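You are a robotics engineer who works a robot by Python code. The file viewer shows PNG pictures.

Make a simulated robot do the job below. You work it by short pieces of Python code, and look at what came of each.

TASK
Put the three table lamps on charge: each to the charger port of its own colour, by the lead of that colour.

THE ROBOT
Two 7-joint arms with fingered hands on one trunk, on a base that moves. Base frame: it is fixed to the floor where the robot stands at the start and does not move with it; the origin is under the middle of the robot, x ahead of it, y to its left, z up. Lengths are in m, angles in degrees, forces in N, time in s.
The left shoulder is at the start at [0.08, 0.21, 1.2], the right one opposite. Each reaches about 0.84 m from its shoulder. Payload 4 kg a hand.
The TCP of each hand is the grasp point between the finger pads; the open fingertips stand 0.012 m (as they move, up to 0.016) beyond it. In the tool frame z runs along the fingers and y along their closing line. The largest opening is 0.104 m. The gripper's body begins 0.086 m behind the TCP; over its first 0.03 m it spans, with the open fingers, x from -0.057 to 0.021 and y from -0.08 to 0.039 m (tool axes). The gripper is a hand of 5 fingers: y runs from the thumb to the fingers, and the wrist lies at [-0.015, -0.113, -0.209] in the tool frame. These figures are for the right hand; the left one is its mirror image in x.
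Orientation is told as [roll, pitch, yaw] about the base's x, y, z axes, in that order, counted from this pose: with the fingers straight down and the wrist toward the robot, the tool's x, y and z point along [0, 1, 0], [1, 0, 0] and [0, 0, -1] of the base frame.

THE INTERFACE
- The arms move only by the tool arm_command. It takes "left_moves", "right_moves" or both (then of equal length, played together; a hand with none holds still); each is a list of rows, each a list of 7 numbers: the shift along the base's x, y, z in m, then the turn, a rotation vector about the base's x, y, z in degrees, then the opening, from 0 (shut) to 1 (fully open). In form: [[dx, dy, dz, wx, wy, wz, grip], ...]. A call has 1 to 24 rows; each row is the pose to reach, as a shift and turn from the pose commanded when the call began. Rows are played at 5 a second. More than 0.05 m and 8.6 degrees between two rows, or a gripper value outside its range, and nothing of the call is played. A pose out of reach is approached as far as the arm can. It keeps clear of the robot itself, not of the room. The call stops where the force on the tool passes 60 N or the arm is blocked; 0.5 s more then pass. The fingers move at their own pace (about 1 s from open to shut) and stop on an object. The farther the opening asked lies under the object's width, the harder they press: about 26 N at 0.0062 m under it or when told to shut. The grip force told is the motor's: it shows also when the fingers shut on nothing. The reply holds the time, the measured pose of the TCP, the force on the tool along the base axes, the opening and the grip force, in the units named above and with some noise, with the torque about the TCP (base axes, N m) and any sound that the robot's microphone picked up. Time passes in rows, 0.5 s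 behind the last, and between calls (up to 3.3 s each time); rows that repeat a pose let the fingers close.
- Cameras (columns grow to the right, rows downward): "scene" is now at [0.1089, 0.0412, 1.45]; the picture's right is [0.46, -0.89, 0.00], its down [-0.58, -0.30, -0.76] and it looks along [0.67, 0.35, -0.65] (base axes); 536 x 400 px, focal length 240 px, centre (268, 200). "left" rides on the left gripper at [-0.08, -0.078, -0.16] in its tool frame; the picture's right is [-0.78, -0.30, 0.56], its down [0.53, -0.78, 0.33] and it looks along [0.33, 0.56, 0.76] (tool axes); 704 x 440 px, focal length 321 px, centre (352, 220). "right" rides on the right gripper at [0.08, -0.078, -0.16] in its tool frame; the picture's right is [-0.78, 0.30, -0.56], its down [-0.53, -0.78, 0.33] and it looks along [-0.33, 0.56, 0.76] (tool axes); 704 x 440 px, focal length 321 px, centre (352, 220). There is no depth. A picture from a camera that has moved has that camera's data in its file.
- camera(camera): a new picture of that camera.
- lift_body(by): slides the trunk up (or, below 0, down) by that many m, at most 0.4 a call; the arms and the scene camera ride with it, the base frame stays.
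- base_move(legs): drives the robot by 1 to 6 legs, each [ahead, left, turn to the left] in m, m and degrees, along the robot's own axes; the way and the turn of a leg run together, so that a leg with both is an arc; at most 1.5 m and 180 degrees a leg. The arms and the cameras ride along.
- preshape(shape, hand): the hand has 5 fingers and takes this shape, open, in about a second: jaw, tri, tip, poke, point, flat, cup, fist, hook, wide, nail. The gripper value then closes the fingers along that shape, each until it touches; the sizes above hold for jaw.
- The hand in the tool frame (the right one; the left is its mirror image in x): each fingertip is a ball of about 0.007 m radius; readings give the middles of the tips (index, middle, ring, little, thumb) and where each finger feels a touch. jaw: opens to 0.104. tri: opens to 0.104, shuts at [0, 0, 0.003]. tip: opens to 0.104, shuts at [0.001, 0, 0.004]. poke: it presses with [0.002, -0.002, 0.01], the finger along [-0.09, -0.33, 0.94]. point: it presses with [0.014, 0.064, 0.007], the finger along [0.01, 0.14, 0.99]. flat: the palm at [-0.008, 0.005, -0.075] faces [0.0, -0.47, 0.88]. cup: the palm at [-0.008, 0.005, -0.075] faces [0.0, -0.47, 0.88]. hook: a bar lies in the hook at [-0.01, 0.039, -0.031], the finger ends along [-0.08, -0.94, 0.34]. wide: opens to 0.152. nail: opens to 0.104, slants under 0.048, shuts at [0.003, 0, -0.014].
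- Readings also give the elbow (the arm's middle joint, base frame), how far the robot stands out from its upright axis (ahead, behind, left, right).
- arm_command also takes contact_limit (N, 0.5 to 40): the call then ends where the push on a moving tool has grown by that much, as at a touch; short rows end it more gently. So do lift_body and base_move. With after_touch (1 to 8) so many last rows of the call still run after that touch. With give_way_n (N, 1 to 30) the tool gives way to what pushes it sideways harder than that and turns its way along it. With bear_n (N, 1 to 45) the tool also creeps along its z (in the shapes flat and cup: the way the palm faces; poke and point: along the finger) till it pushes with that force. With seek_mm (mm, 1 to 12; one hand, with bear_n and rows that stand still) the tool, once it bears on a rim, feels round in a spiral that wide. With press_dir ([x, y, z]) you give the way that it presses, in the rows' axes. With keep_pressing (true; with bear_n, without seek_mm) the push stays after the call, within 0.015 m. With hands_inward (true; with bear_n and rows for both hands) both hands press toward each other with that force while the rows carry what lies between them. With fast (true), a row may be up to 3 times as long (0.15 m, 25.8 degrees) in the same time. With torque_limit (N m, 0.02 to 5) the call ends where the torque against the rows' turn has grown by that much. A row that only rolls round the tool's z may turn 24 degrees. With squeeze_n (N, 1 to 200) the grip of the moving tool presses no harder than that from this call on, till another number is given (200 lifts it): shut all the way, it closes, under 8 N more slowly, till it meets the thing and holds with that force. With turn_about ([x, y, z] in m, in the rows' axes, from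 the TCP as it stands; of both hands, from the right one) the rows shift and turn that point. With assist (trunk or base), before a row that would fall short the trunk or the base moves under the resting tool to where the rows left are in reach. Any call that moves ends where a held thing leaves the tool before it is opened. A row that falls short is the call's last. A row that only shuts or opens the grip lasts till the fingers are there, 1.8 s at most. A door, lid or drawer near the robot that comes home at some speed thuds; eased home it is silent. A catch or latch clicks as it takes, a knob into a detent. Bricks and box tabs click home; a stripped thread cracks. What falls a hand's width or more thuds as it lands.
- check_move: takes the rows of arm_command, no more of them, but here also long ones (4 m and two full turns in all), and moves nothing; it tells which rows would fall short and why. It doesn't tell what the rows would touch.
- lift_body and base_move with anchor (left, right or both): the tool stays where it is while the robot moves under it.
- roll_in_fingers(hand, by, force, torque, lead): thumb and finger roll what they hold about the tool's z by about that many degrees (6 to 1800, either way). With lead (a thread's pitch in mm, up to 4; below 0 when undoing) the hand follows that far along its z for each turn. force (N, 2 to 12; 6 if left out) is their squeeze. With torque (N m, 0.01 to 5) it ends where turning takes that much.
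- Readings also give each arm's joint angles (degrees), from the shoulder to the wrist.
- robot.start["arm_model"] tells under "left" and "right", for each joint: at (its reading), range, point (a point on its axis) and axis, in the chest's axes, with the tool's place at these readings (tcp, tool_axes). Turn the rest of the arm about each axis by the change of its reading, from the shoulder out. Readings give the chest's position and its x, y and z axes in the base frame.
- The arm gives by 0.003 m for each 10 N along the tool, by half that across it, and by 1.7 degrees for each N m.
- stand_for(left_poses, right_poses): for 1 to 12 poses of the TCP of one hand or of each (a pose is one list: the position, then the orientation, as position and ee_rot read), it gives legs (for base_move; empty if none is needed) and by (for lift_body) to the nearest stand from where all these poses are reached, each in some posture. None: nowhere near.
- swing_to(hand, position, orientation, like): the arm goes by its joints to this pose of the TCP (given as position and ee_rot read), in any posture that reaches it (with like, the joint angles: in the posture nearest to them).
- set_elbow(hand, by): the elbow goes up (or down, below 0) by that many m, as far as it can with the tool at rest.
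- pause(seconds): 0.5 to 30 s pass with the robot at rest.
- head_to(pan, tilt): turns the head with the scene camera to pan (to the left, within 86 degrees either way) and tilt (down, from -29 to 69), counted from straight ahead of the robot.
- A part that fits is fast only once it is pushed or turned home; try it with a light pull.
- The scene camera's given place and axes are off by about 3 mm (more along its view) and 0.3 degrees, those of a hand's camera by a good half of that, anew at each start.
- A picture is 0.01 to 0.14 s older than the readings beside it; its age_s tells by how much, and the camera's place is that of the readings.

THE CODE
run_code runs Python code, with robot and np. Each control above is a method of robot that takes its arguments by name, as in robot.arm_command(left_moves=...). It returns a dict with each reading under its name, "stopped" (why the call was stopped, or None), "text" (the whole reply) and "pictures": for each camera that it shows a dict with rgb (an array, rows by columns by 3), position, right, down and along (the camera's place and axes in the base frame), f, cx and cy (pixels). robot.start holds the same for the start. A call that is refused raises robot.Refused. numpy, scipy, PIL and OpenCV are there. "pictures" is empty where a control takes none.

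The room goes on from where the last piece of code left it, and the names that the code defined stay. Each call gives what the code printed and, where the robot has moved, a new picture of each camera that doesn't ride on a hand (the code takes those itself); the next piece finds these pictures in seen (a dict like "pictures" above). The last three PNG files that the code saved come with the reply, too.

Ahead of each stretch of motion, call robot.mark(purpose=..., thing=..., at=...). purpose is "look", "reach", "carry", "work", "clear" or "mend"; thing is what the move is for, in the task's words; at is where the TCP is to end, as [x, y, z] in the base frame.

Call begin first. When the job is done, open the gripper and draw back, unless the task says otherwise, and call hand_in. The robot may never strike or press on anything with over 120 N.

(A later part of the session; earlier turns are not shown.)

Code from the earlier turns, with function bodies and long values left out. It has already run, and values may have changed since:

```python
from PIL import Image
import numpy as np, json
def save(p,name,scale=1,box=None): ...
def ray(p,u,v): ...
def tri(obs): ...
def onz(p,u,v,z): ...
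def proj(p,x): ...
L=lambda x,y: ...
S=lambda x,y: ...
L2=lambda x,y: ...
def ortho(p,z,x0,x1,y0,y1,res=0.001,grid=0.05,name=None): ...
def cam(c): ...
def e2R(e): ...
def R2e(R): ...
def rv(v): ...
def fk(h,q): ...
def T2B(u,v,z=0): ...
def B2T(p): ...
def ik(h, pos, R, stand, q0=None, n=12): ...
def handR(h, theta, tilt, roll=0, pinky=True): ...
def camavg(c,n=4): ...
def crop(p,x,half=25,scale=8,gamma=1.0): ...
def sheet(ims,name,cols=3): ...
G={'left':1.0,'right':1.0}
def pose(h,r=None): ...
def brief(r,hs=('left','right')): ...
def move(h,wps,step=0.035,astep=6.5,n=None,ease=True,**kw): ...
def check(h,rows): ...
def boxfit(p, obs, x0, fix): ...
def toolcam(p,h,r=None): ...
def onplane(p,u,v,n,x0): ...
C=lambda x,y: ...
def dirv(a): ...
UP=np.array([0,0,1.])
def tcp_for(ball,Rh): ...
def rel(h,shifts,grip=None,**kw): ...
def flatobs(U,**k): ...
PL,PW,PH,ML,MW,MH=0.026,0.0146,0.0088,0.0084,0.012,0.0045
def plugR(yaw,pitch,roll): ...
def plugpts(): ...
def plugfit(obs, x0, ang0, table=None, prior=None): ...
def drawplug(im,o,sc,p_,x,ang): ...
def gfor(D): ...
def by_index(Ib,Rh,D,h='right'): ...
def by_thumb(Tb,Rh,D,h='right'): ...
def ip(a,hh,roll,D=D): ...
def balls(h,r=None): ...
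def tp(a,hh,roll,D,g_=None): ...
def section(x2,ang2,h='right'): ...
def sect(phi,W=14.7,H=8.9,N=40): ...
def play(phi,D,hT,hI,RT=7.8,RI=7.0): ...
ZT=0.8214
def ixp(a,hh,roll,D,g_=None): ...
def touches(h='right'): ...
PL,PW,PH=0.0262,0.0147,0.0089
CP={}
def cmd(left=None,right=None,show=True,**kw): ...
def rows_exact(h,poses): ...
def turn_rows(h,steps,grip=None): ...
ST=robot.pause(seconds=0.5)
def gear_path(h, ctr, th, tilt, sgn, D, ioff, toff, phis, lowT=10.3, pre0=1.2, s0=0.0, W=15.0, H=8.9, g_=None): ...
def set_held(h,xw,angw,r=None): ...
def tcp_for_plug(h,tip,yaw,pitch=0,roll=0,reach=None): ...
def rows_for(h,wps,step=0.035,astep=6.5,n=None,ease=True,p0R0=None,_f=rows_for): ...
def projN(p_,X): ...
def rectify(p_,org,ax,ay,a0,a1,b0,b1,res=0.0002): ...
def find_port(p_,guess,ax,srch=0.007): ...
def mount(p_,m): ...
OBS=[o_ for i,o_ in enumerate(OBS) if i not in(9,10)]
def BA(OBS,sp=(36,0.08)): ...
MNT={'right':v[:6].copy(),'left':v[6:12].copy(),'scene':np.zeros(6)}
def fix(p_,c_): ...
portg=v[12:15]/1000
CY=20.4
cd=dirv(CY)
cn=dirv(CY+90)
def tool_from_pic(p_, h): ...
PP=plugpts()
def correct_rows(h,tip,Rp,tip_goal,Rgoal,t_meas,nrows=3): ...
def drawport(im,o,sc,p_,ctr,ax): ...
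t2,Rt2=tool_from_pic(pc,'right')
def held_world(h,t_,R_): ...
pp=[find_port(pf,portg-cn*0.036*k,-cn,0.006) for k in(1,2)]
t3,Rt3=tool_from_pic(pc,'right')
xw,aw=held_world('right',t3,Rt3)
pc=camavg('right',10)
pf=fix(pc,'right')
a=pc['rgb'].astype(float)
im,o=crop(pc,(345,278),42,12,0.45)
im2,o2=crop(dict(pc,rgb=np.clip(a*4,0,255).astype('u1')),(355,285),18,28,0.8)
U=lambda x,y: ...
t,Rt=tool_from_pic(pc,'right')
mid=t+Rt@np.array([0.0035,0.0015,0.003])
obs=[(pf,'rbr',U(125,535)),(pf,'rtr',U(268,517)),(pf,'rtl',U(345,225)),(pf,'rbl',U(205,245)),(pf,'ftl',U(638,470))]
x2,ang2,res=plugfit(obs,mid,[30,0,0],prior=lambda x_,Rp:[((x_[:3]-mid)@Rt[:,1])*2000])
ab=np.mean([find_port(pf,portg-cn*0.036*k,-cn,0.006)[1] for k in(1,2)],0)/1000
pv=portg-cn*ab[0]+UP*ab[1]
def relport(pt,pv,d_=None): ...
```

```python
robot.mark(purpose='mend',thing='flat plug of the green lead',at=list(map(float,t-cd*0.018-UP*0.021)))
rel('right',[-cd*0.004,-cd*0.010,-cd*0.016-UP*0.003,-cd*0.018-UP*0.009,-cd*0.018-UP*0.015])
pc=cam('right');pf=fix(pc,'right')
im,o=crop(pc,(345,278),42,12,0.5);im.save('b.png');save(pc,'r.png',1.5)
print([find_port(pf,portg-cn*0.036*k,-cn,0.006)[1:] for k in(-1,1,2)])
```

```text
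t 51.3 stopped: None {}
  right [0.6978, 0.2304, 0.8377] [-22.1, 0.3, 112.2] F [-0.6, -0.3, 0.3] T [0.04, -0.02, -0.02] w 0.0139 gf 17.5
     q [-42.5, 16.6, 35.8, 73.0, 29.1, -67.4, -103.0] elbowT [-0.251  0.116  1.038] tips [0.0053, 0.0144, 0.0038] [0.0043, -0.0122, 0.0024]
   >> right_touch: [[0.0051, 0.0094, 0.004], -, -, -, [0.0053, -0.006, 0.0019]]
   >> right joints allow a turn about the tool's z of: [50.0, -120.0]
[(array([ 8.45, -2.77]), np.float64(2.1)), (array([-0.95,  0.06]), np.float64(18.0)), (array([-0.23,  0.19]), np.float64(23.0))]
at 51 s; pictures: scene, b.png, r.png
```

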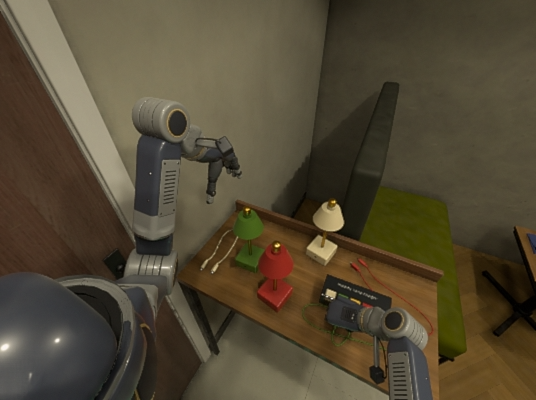

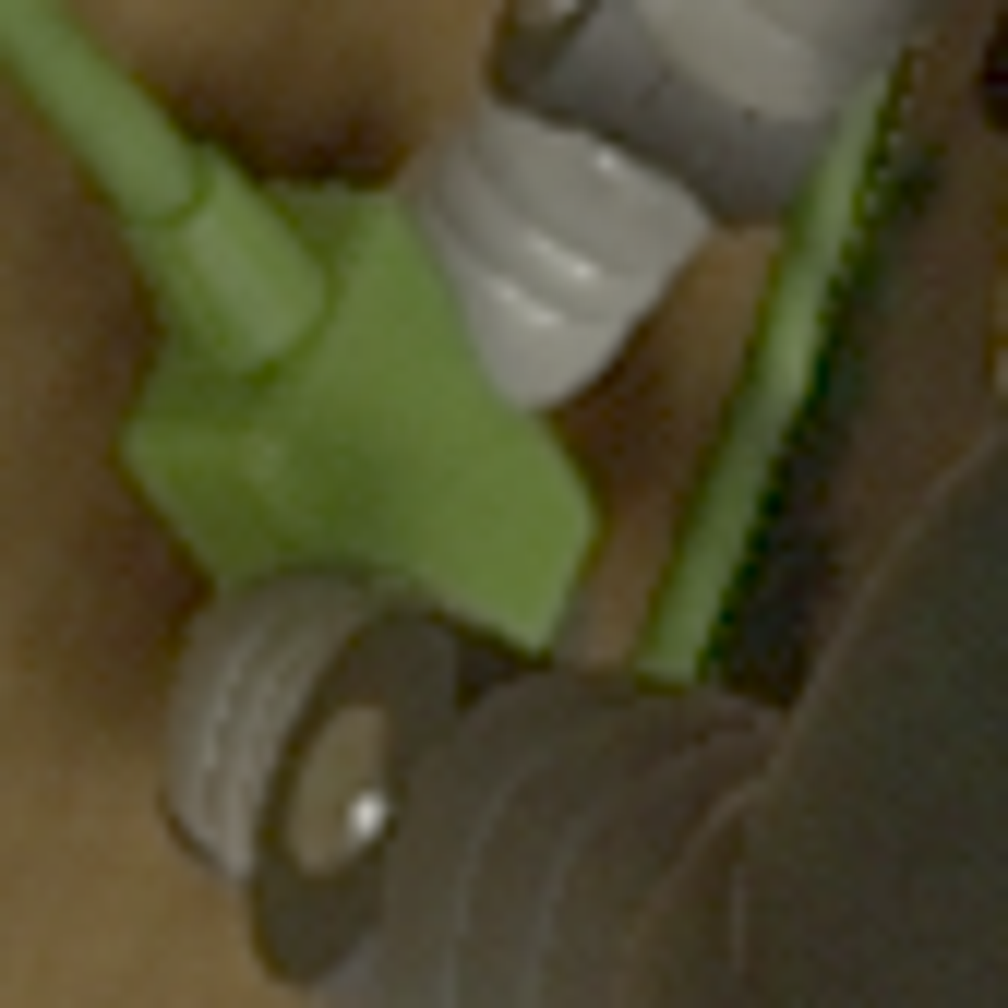

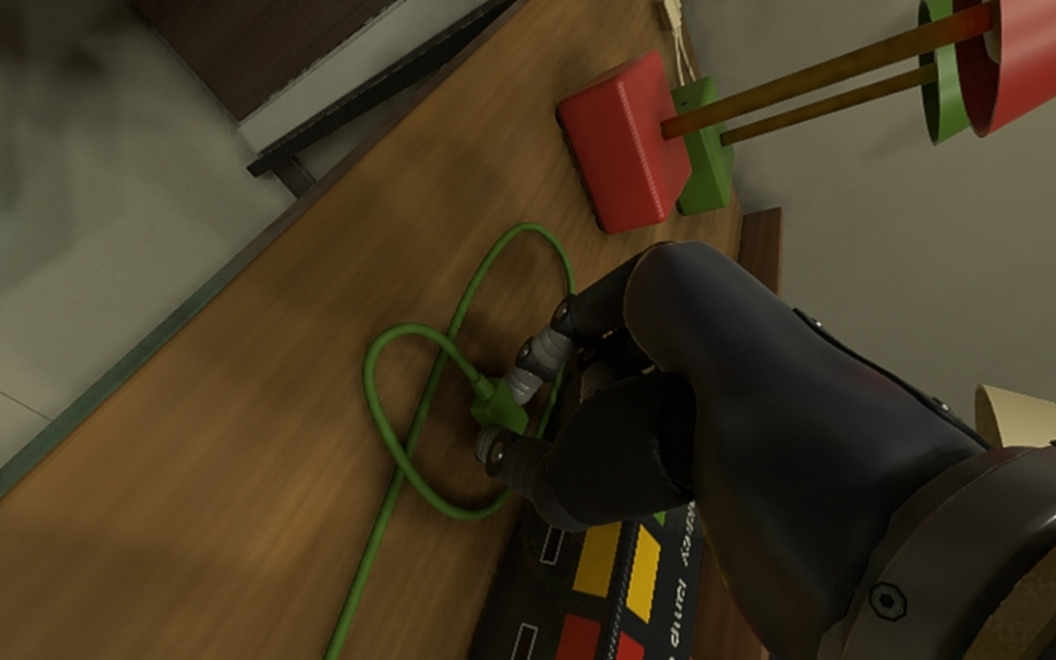

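```python
r=rel('right',[-UP*0.0015*k for k in range(1,8)],contact_limit=2.5,squeeze_n=6)
xp=np.r_[portg[:2],ZT];d=cd;n=cn;touches()
pc=cam('right');im,o=crop(pc,(345,278),42,12,0.5);im.save('b.png')
```

```text
t 53.2 stopped: stopped in row 6 (right hand): the force on the tool changed by as much as was asked; the commanded pose now lies on the row's line, as far along as the tool got {}
  right [0.6991, 0.2312, 0.8334] [-22.2, 0.3, 112.1] F [1.5, -0.7, 1.3] T [-0.04, 0.0, 0.0] w 0.0142 gf 6.1
     q [-42.3, 16.6, 35.7, 72.0, 29.3, -66.6, -103.4] elbowT [-0.251  0.116  1.038] tips [-0.0006, 0.0165, 0.0035] [0.0019, -0.0119, 0.0036]
   >> right_touch: [[0.0013, 0.0112, 0.0038], -, -, -, [0.0023, -0.0062, 0.0026]]
   >> right joints allow a turn about the tool's z of: [50.0, -120.0]
   >> stopped in row 6 (right hand): the force on the tool changed by as much as was asked; the commanded pose now lies on the row's line, as far along as the tool got
ball -32.9 14.7 8.9
ball -34.3 -13.8 8.0
touch 0 -34.4 9.3 7.9
touch 4 -35.3 -8.1 8.8
at 53 s; pictures: scene, b.png
```

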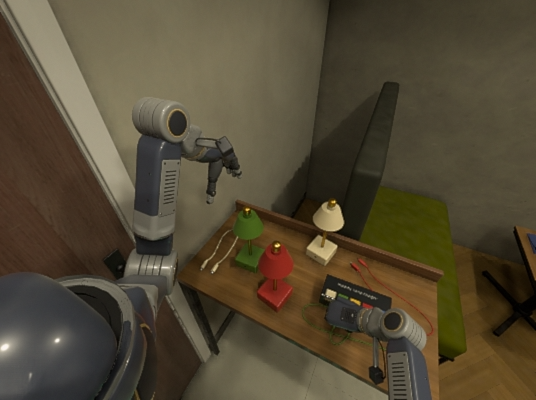

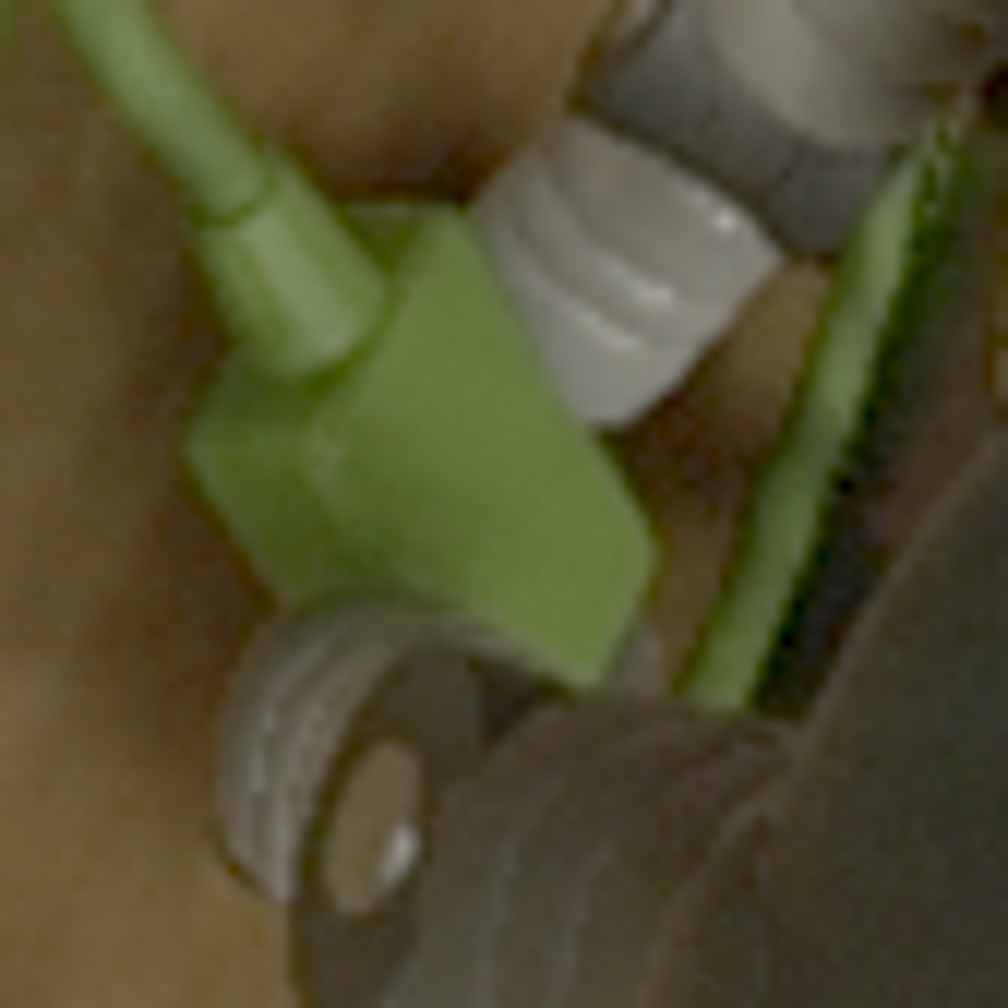

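```python
def pivot_rows(h,axis,angs,piv_tool,shifts=None):
    t_,R_=CP[h];pw=R_@np.array(piv_tool);rows=[]
    for i,a in enumerate(angs):
        sh=pw-rv(np.array(axis)*a)@pw+(0 if shifts is None else shifts[i])
        rows.append(list(sh)+list(np.array(axis)*a)+[G[h]])
    return rows
ax=-CP['right'][1][:,1];print(ax)
angs=[2,6,11,16,21,26,31,35,38]
rows=pivot_rows('right',ax,angs,(0.001,0.002,0.0033),[-UP*(0.0006+0.0012*a/38) for a in angs])
check('right',rows)
robot.mark(purpose='mend',thing='flat plug of the green lead',at=list(map(float,CP['right'][0]+np.array(rows[-1][:3]))))
cmd(right=rows);touches()
pc=camavg('right',4);im,o=crop(pc,(340,278),42,12,0.5);im.save('b.png');save(pc,'r.png',1.5);print(o)
```

```text
[ 0.37621911 -0.92651593  0.00523596]
every row is in reach
right fingertips at the last pose, as now bent (base frame): [[0.694, 0.245, 0.829], [0.653, 0.21, 0.868], [0.656, 0.209, 0.886], [0.659, 0.208, 0.898], [0.703, 0.218, 0.831]]
t 58.9 stopped: None {}
  right [0.6956, 0.2293, 0.8303] [-60.4, 0.2, 112.1] F [0.2, 0.1, 0.4] T [0.0, 0.01, 0.01] w 0.0133 gf 6.2
     q [-52.3, -5.0, 28.2, 74.5, 79.0, -20.8, -156.0] elbowT [-0.331  0.031  1.033] tips [0.0007, 0.012, 0.0028] [0.0006, -0.0118, 0.0027]
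   >> right_touch: [[0.0006, 0.0095, 0.0033], -, -, -, [-0.0006, -0.0069, 0.0025]]
   >> right joints allow a turn about the tool's z of: [0.0, -180.0]
ball -36.5 9.6 6.9
ball -35.8 -14.1 7.1
touch 0 -35.9 7.2 6.7
touch 4 -35.6 -9.2 8.2
(298, 236)
at 59 s; pictures: scene, b.png, r.png
```

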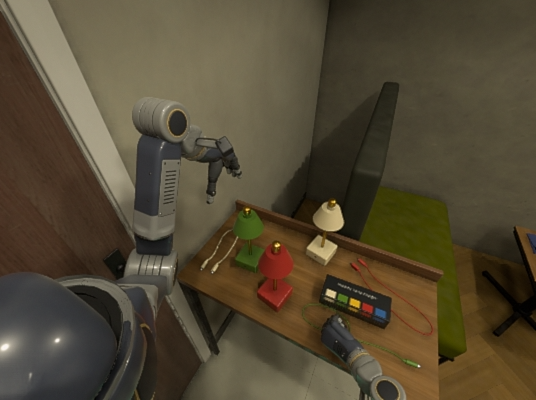

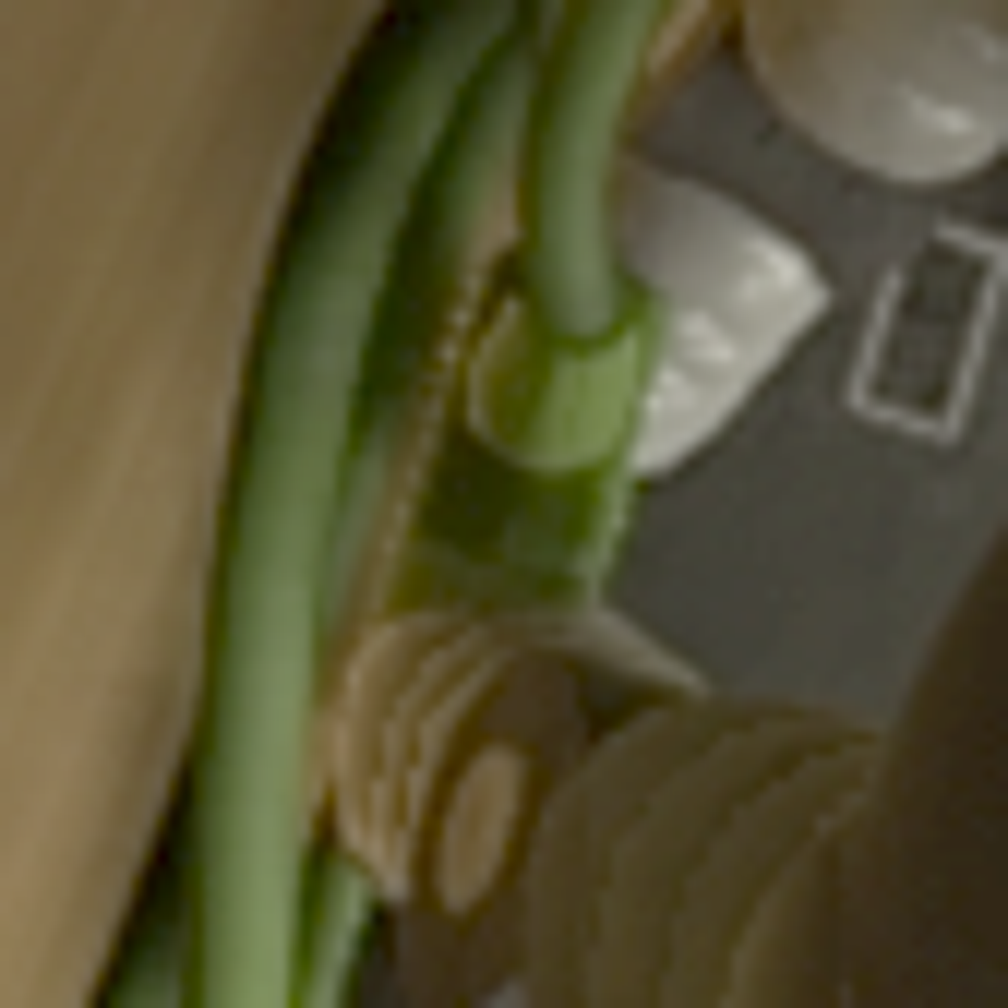

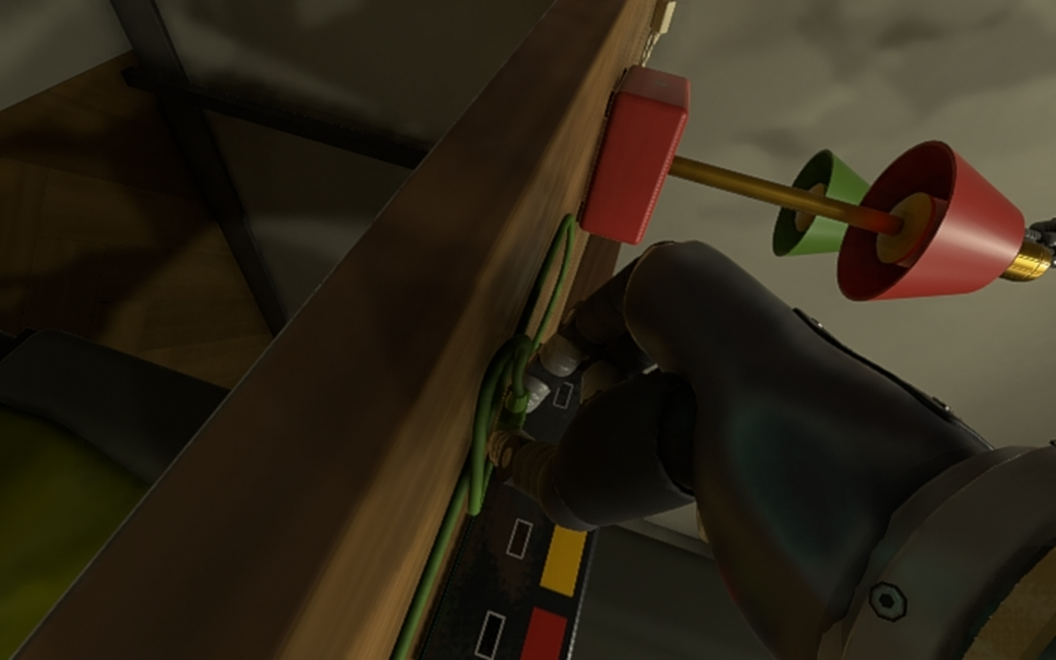

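```python
pc=camavg('right',8);pf=fix(pc,'right')
for k in(-1,1,2):
    uv,ab,s_=find_port(pf,portg-cn*0.036*k,-cn,0.006);print(k,ab,s_);OBS.append(('right',pc,k,uv))
v,sd,res=BA(OBS)
print(v[:17].round(2));print(sd[:17].round(2));print(v[17:].round(2));print((res[:2*len(OBS)]*0.25).round(2))
im,o=crop(pc,(342,272),30,17,0.45);im.save('b.png');print(o)
Image.fromarray((255*(rectify(pf,portg,-cn,UP,-0.055,0.095,-0.035,0.03,0.00012)/255.)**0.45).astype('u1')).save('a.png')
```

```text
-1 [ 0.33 -0.64] 14.4
1 [ 0.36 -0.58] 26.8
2 [ 0.52 -0.51] 33.9
[ -1.41  -0.36   1.43   0.03  -0.01   0.05   0.19   0.71  -2.63   0.07   0.14   0.02 730.93 244.75 845.02  20.36  35.96]
[0.57 0.45 0.51 0.09 0.08 0.09 1.18 1.15 1.33 0.13 0.13 0.13 0.45 0.43 0.63 0.15 0.06]
[-0.08  0.39 -0.13  0.22 -0.9  -0.32  0.24  0.44  0.01 -0.47  0.3   0.7   0.15  0.04 -0.12 -0.05 -0.28 -0.14]
[-0.17 -0.04 -0.12 -0.03  0.23  0.06  0.1   0.03  0.17  0.03 -0.08 -0.15  0.06  0.05 -0.09  0.02  0.11  0.05 -0.39  0.28  0.12 -0.06  0.09 -0.05 -0.2   0.34
 -0.05 -0.02  0.13 -0.14  0.04 -0.06  0.08 -0.09  0.05  0.05  0.    0.11 -0.01 -0.15]
(312, 242)
at 59 s; pictures: b.png, a.png
```

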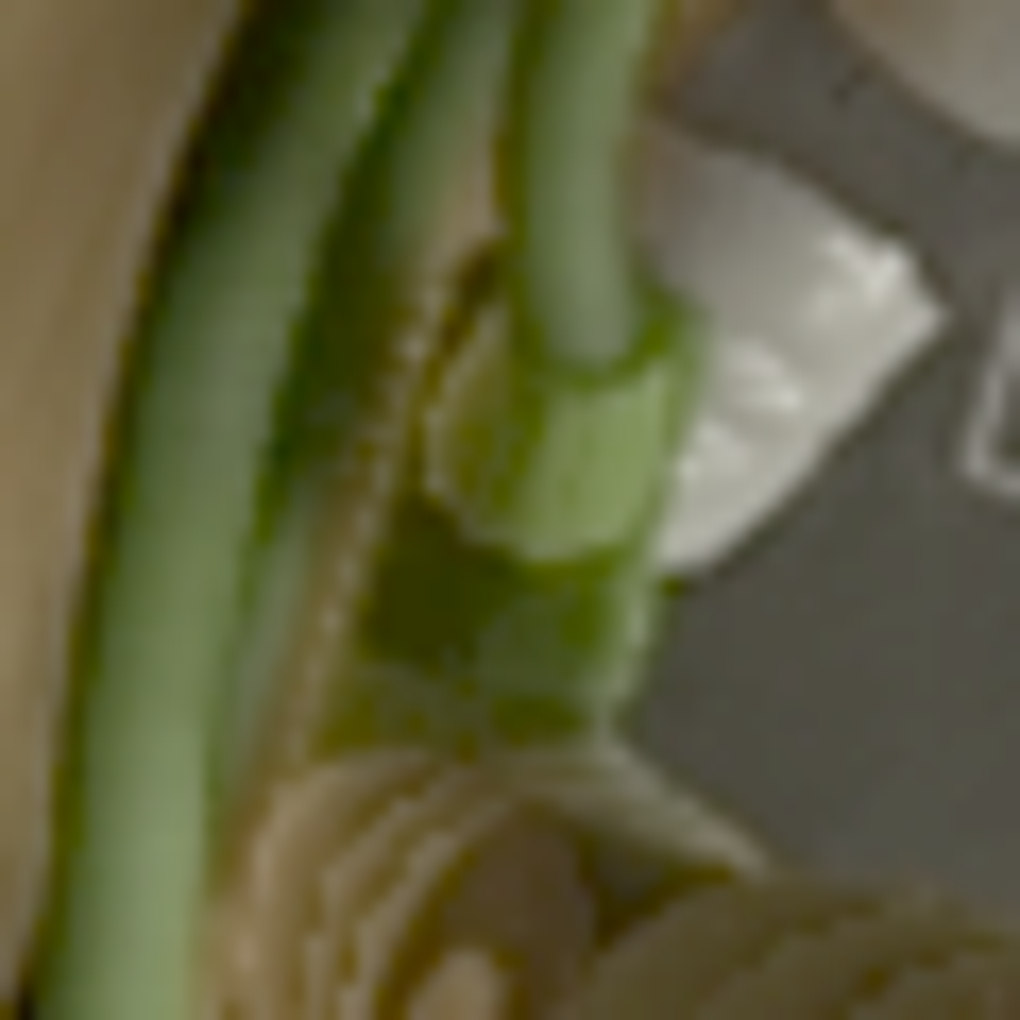

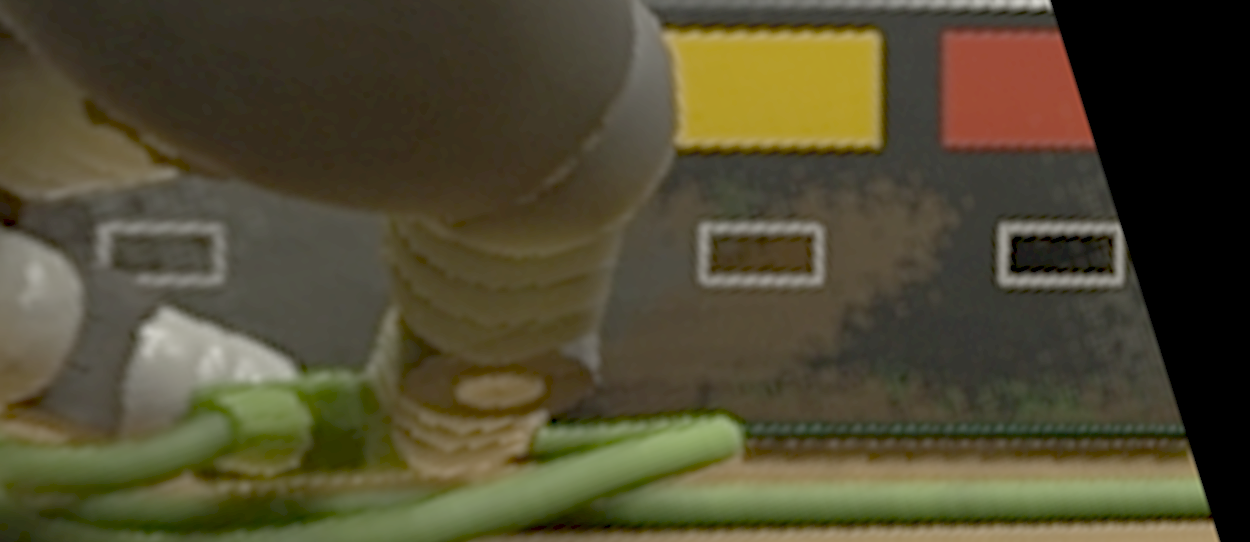

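```python
MNT['right']=v[:6].copy();MNT['left']=v[6:12].copy();portg=v[12:15]/1000
robot.mark(purpose='carry',thing='flat plug of the green lead',at=list(map(float,CP['right'][0]+UP*0.02+cd*0.004)))
rel('right',[UP*0,UP*0.004,UP*0.011+cd*0.001,UP*0.017+cd*0.003+cn*0.001,UP*0.0197+cd*0.004+cn*0.0015],squeeze_n=12);touches()
```

```text
t 60.5 stopped: None {}
  right [0.6996, 0.233, 0.8513] [-60.2, 0.3, 112.3] F [0.5, 0.5, -0.6] T [-0.02, -0.02, -0.01] w 0.01 gf 12.1
     q [-51.9, -4.9, 28.1, 78.5, 68.8, -22.3, -145.2] elbowT [-0.331  0.032  1.031] tips [0.0023, 0.0124, 0.0047] [0.0006, -0.0091, 0.0022]
   >> right_touch: [[0.0023, 0.0099, 0.0041], -, -, -, [-0.0003, -0.0069, 0.0021]]
   >> right joints allow a turn about the tool's z of: [0.0, -170.0]
ball -30.7 12.1 25.5
ball -31.3 -9.4 28.3
touch 0 -31.1 9.6 25.8
touch 4 -31.0 -7.2 29.2
at 61 s; pictures: scene
```

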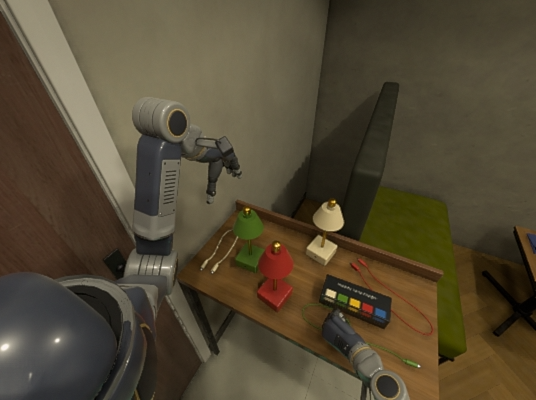

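```python
pc=camavg('right',8);pf=fix(pc,'right')
im,o=crop(pc,(342,272),30,17,0.45);im.save('b.png');print(o)
print([find_port(pf,portg-cn*0.036*k,-cn,0.006)[1:] for k in(-1,1,2)])
Image.fromarray((255*(rectify(pf,portg,-cn,UP,-0.055,0.095,-0.035,0.03,0.00012)/255.)**0.45).astype('u1')).save('a.png')
```

```text
(312, 242)
[(array([0.67, 3.56]), np.float64(2.3)), (array([ 0.81, -0.91]), np.float64(30.2)), (array([ 0.64, -0.76]), np.float64(32.8))]
at 61 s; pictures: b.png, a.png
```

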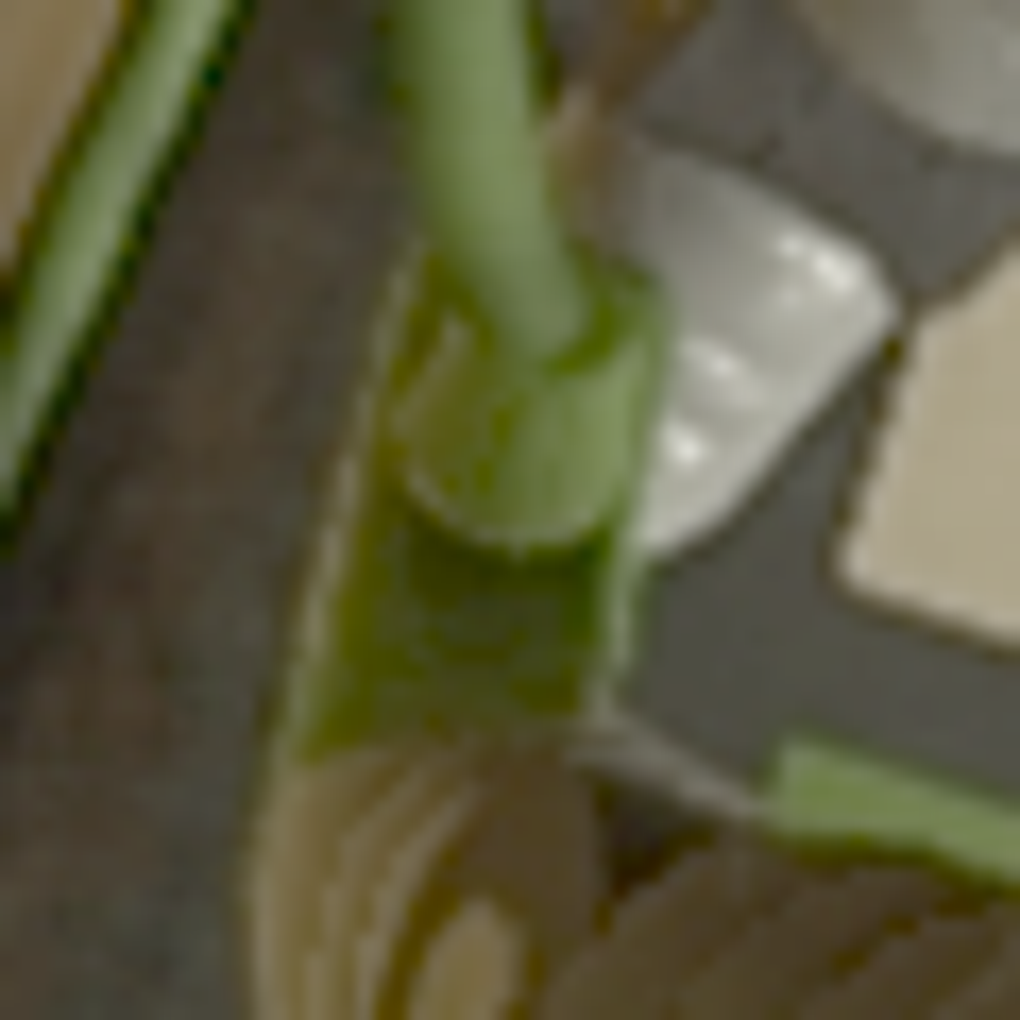

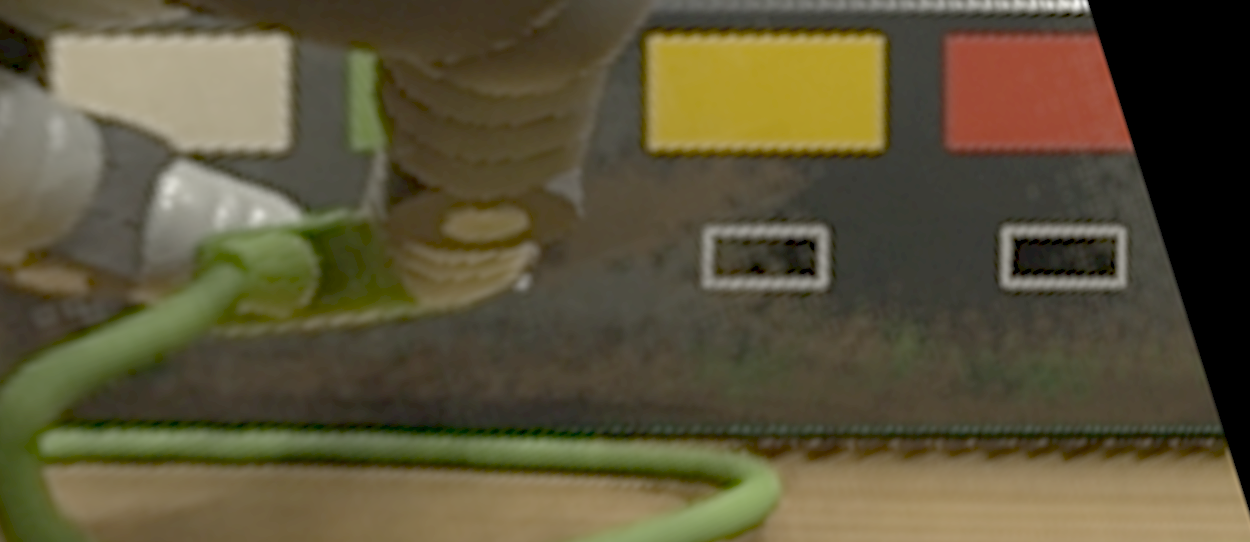

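```python
U=lambda x,y:(o[0]+x/17,o[1]+y/17)
t,Rt=tool_from_pic(pc,'right');mid=t+Rt@np.array([0.0012,0.0015,0.0032])
PP['bootb']=np.array([-PL/2,0,0])
obs=[(pf,'rbr',U(318,635)),(pf,'rtr',U(610,690)),(pf,'rtl',U(672,290)),(pf,'rbl',U(412,240)),(pf,'boot',U(535,325)),(pf,'bootb',U(512,450))]
x2,ang2,res=plugfit(obs,mid,[20,0,0],prior=lambda x_,Rp:[((x_[:3]-mid)@Rt[:,1])*1500,((x_[:3]-mid)@cd-0.001)*1000])
ab=np.mean([find_port(pf,portg-cn*0.036*k,-cn,0.006)[1] for k in(1,2)],0)/1000;pv=portg-cn*ab[0]+UP*ab[1]
print(x2,ang2,res,'rel mid',relport(x2,mid))
tip=x2+plugR(*ang2)@np.array([PL/2+ML,0,0]);print('tip',relport(tip,pv),'ctr',relport(x2,pv))
im,o=crop(pc,(342,280),34,15,0.45)
drawplug(im,o,15,pf,x2,ang2);drawport(im,o,15,pf,pv,cn);im.save('a.png')
```

```text
[0.70323527 0.23385831 0.84552301] [21.32596467 -0.78308792 -8.58893865] [ 0.9 -0.  -0.6 -0.2 -0.  -0.4  0.4 -0.4 -0.2  0.4 -0.3  0.2 -0.5  0.3] rel mid [ 1.31 -0.33 -2.51]
tip [-8.26  0.51  1.05] ctr [-29.75   0.17   1.34]
at 61 s; pictures: a.png
```

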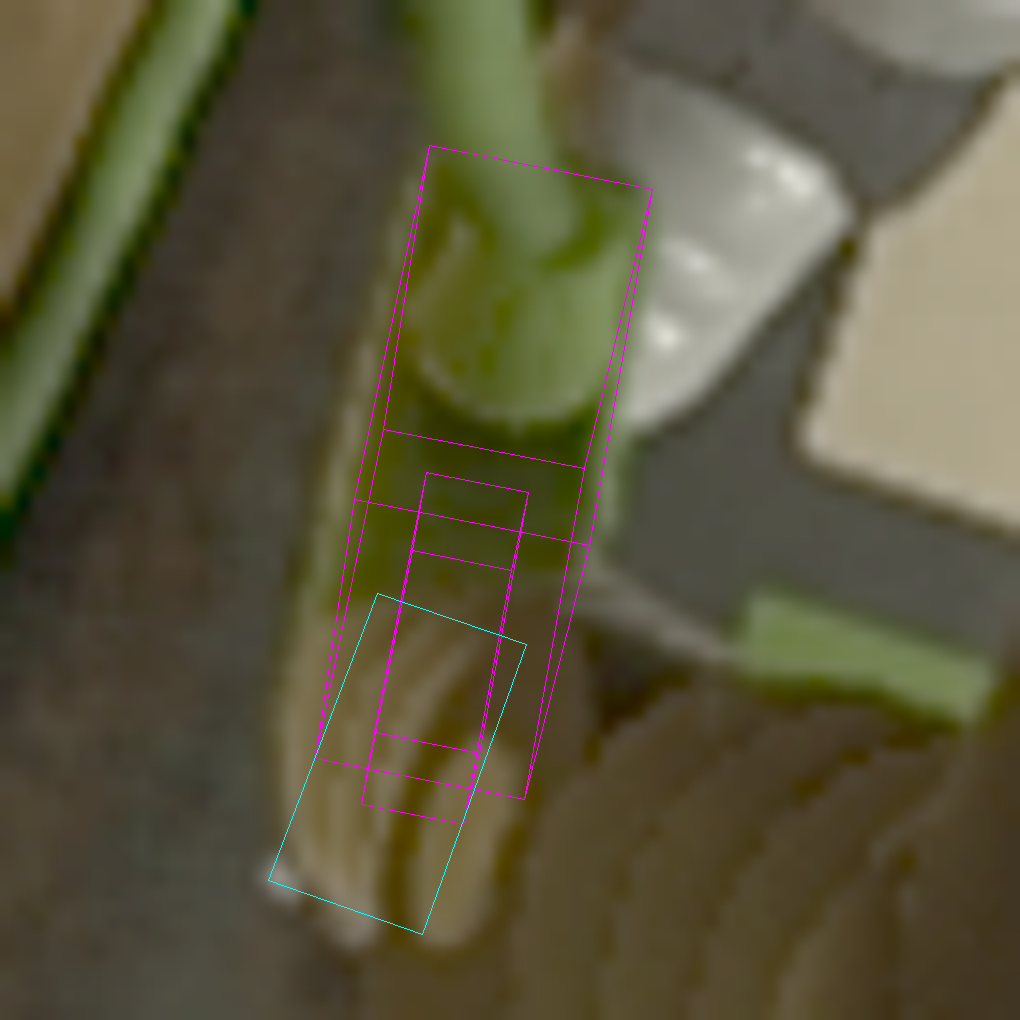

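```python
tipc=tip-UP*0.0004
rows=correct_rows('right',tipc,plugR(*ang2),pv-cd*0.003,plugR(CY,0,0),t,3)
for k in range(1,8):
    rows.append(list(np.array(rows[2][:3])+cd*0.0015*k)+rows[2][3:])
check('right',rows)
robot.mark(purpose='work',thing='flat plug of the green lead into the green port',at=list(map(float,t+np.array(rows[-1][:3]))))
cmd(right=rows,contact_limit=4);touches()
pc=camavg('right',4);pf=fix(pc,'right')
print([find_port(pf,portg-cn*0.036*k,-cn,0.006)[1:] for k in(1,2)])
im,o=crop(pc,(342,280),34,15,0.45);im.save('b.png')
```

```text
every row is in reach
right fingertips at the last pose, as now bent (base frame): [[0.712, 0.249, 0.848], [0.673, 0.212, 0.885], [0.676, 0.209, 0.903], [0.68, 0.206, 0.915], [0.719, 0.229, 0.848]]
t 62.9 stopped: stopped in row 9 (right hand): the force on the tool changed by as much as was asked; the commanded pose now lies on the row's line, as far along as the tool got {}
  right [0.71, 0.2348, 0.8498] [-61.1, -8.0, 111.4] F [-1.9, -0.7, 0.6] T [-0.01, 0.02, -0.01] w 0.0109 gf 12.0
     q [-49.3, -3.3, 29.8, 73.0, 92.5, -26.5, -165.1] elbowT [-0.324  0.038  1.031] tips [0.0006, 0.0125, 0.0042] [0.003, -0.0088, 0.0021]
   >> right_touch: [[0.0017, 0.01, 0.0034], -, -, -, [0.0022, -0.0072, 0.0015]]
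   >> right joints allow a turn about the tool's z of: [0.0, -180.0]
   >> stopped in row 9 (right hand): the force on the tool changed by as much as was asked; the commanded pose now lies on the row's line, as far along as the tool got
ball -19.7 10.5 27.6
ball -22.3 -10.5 23.6
touch 0 -20.8 8.1 26.7
touch 4 -22.5 -9.0 24.8
[(array([-0.31, -1.37]), np.float64(29.2)), (array([-0.51, -1.46]), np.float64(31.4))]
at 63 s; pictures: scene, b.png
```

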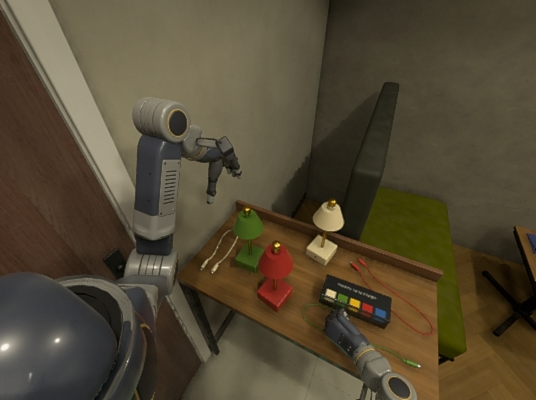

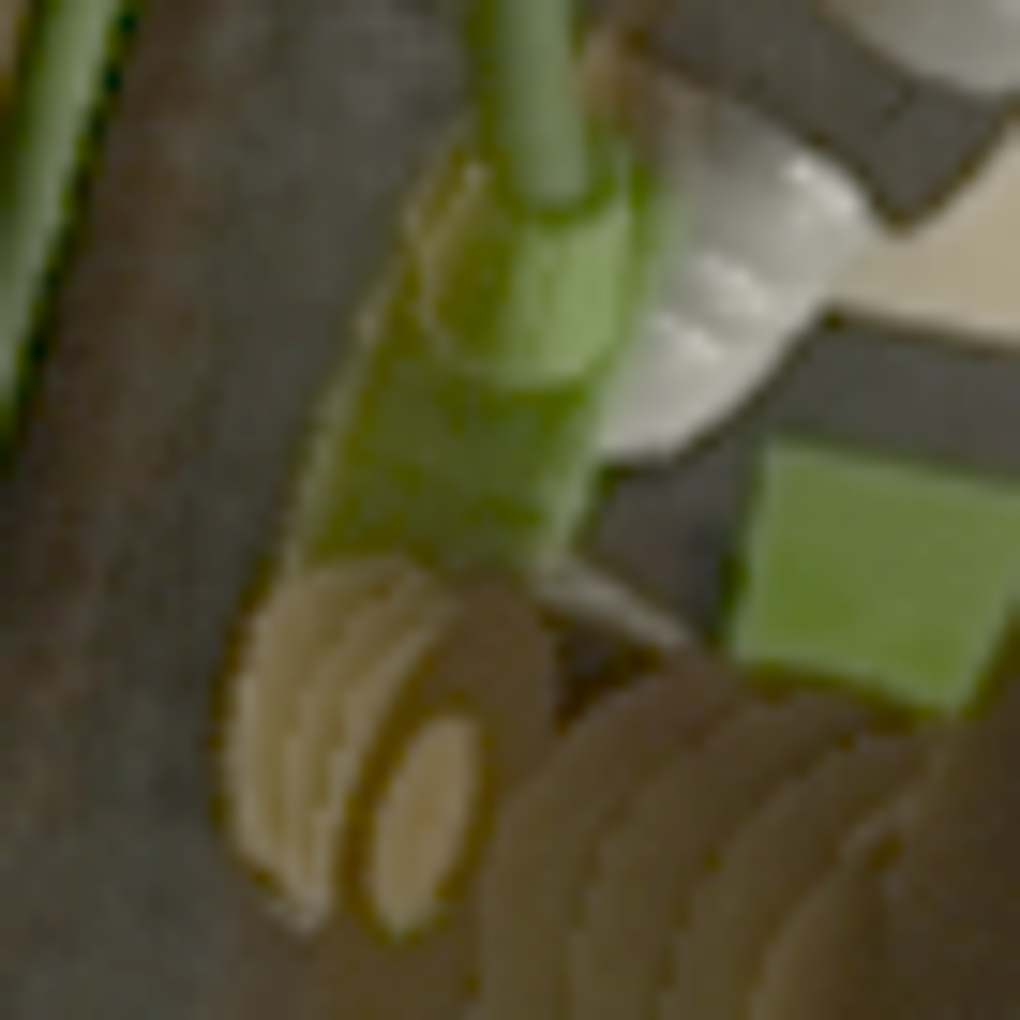

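```python
pc=camavg('right',8);pf=fix(pc,'right')
im,o=crop(pc,(342,280),34,15,0.45)
U=lambda x,y:(o[0]+x/15,o[1]+y/15)
PH=0.0096;PP=plugpts();PP['bootb']=np.array([-PL/2,0,0])
t,Rt=tool_from_pic(pc,'right');mid=t+Rt@np.array([0.0018,0.0015,0.0028])
obs=[(pf,'rbr',U(325,425)),(pf,'rtr',U(580,505)),(pf,'rtl',U(690,185)),(pf,'rbl',U(455,115)),(pf,'boot',U(545,180)),(pf,'bootb',U(522,295))]
x2,ang2,res=plugfit(obs,mid,[20,0,0],prior=lambda x_,Rp:[((x_[:3]-mid)@Rt[:,1])*1500,((x_[:3]-mid)@cd-0.001)*1000])
ab=np.mean([find_port(pf,portg-cn*0.036*k,-cn,0.006)[1] for k in(1,2)],0)/1000;pv=portg-cn*ab[0]+UP*ab[1]
print(x2,ang2,res,'rel mid',relport(x2,mid))
tip=x2+plugR(*ang2)@np.array([PL/2+ML,0,0]);print('tip',relport(tip,pv),'ctr',relport(x2,pv))
drawplug(im,o,15,pf,x2,ang2);drawport(im,o,15,pf,pv,cn);im.save('a.png')
Image.fromarray((255*(rectify(pf,portg,-cn,UP,-0.055,0.065,-0.03,0.03,0.0001)/255.)**0.45).astype('u1')).save('b.png')
save(cam('left'),'l.png',1.5)
```

```text
[0.71092424 0.23729254 0.84401693] [15.9005158  -0.56282246  7.81464415] [ 0.5  0.1 -0.2  0.2  0.  -0.2  0.2 -0.6 -0.1 -0.3 -0.4  0.5 -0.2  0.2] rel mid [ 1.2   0.2  -2.27]
tip [ 0.09 -2.12  0.19] ctr [-21.35  -0.43   0.4 ]
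at 63 s; pictures: a.png, b.png, l.png
```

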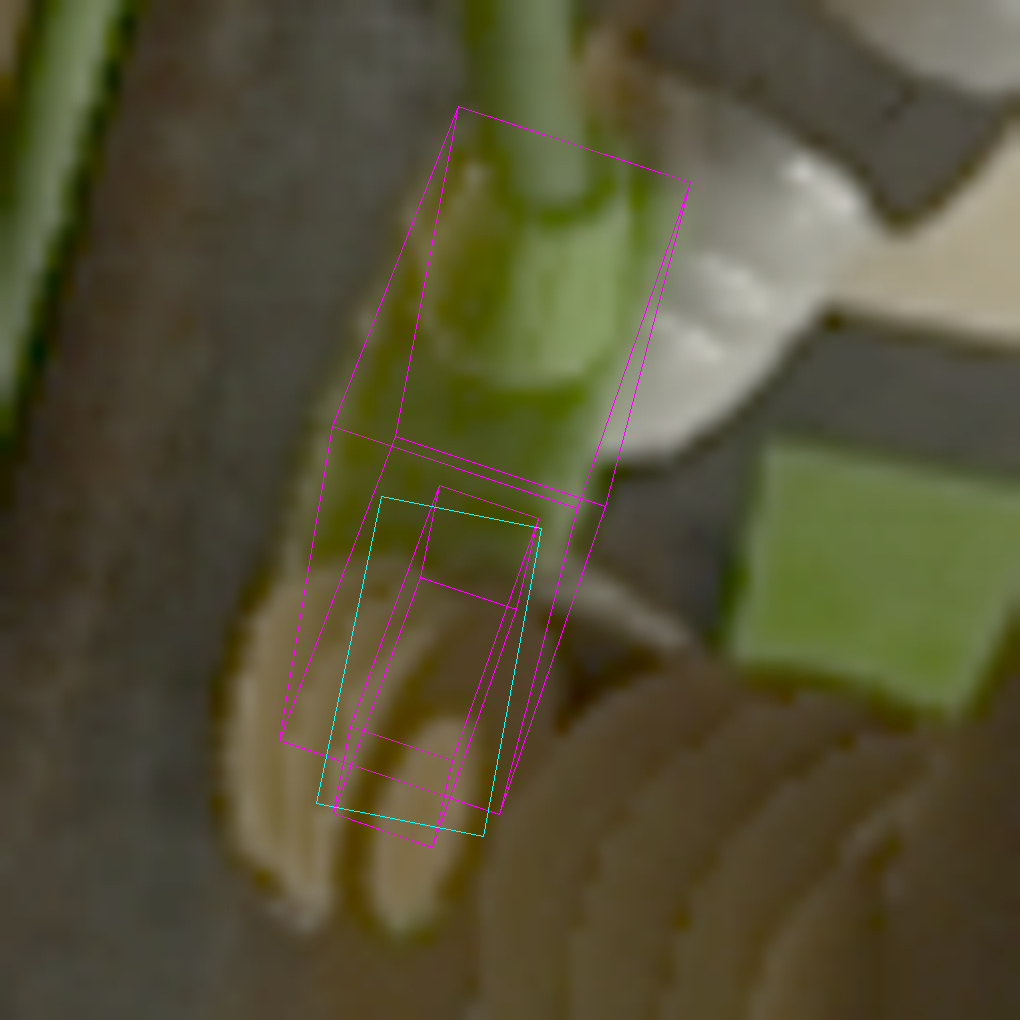

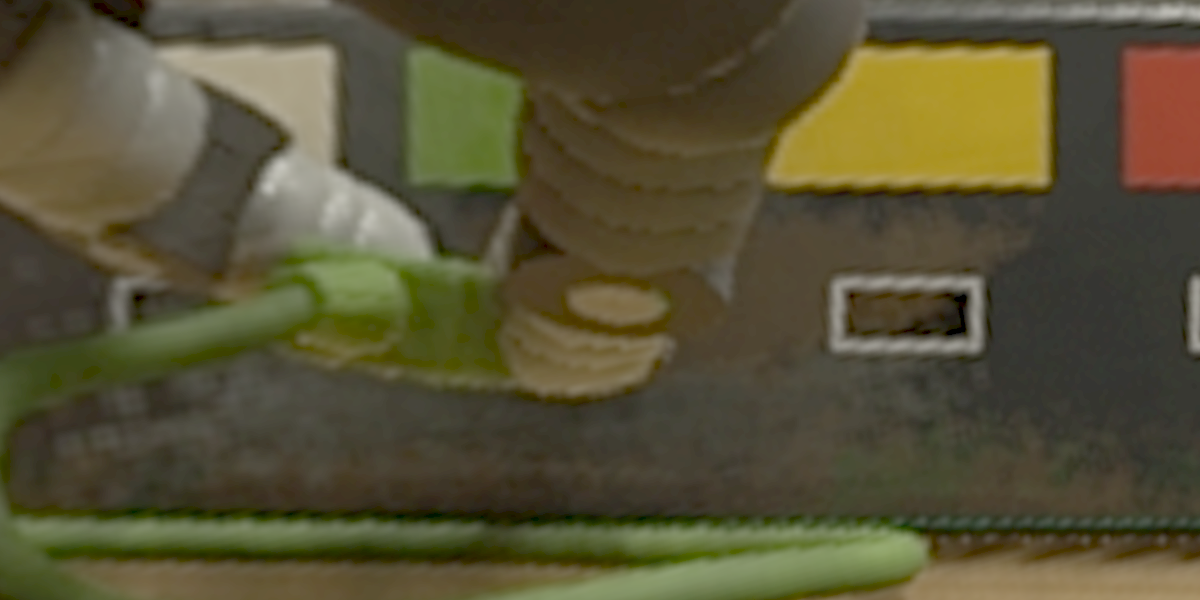

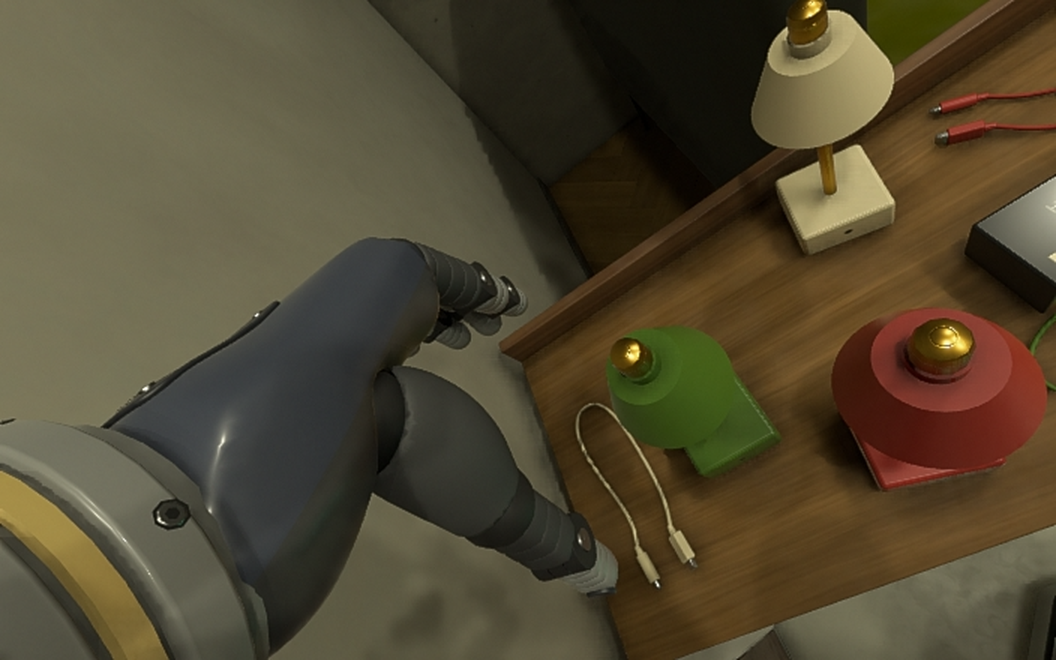

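```python
robot.mark(purpose='mend',thing='flat plug of the green lead',at=list(map(float,t-cd*0.004)))
rel('right',[-cd*0.002,-cd*0.004],squeeze_n=6.5)
CP['left']=pose('left')
lp=T2B(0.19,0.365,1.02);lR=e2R([0,0,17.5])
rows=rows_for('left',[(T2B(0.14,0.47,1.20),lR,0.6),(T2B(0.185,0.375,1.12),lR,0.3),(lp,lR,0.3)],step=0.04)
check('left',rows)
for s_ in ik('left',lp,lR,(0.241,0.0815,17.5,1.328),q0=np.array(ST['left_joint angles']),n=2): print(s_)
```

```text
t 63.8 stopped: None {}
  right [0.706, 0.2317, 0.8499] [-61.1, -7.9, 111.3] F [0.2, -0.5, -0.2] T [0.02, 0.0, -0.04] w 0.0128 gf 6.7
     q [-49.5, -4.1, 29.2, 73.7, 93.1, -25.8, -165.2] elbowT [-0.328  0.037  1.033] tips [0.0011, 0.013, 0.0039] [-0.0002, -0.0101, 0.0026]
   >> right_touch: [[0.0008, 0.0101, 0.003], -, -, -, [-0.0008, -0.007, 0.0024]]
   >> right joints allow a turn about the tool's z of: [0.0, -180.0]
every row is in reach
left fingertips at the last pose, as now bent (base frame): [[0.81, 0.353, 1.018], [0.805, 0.369, 1.017], [0.801, 0.386, 1.021], [0.794, 0.399, 1.04], [0.696, 0.323, 1.019]]
(array([ 16.,  39., -46.,  88.,   9., -84.,  32.]), array([-0.13,  0.54,  1.09]))
(array([-29.,  33.,  19.,  88., -16., -82.,   6.]), array([-0.17,  0.4 ,  1.07]))
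at 64 s; pictures: scene
```

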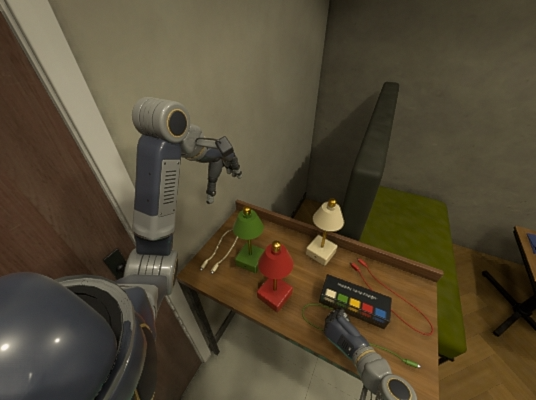

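```python
robot.mark(purpose='look',thing='green port',at=list(map(float,lp)))
cmd(left=rows)
```

```text
t 67.5 stopped: None {}
  left [0.75, 0.3397, 1.0209] [-0.1, 0.1, 17.5] F [-0.2, -0.2, -0.1] T [0.02, -0.01, -0.03] w 0.031 gf 0.1
     q [26.5, 48.6, -65.8, 90.5, 19.6, -82.1, 44.8] elbowT [-0.107  0.595  1.125] tips [-0.0058, 0.0231, 0.0041] [-0.0004, -0.024, 0.0032]
   >> right_touch: [[0.0009, 0.0102, 0.0041], -, -, -, [0.0001, -0.0062, 0.0016]]
   >> left joints allow a turn about the tool's z of: [150.0, -130.0]
at 68 s; pictures: scene
```

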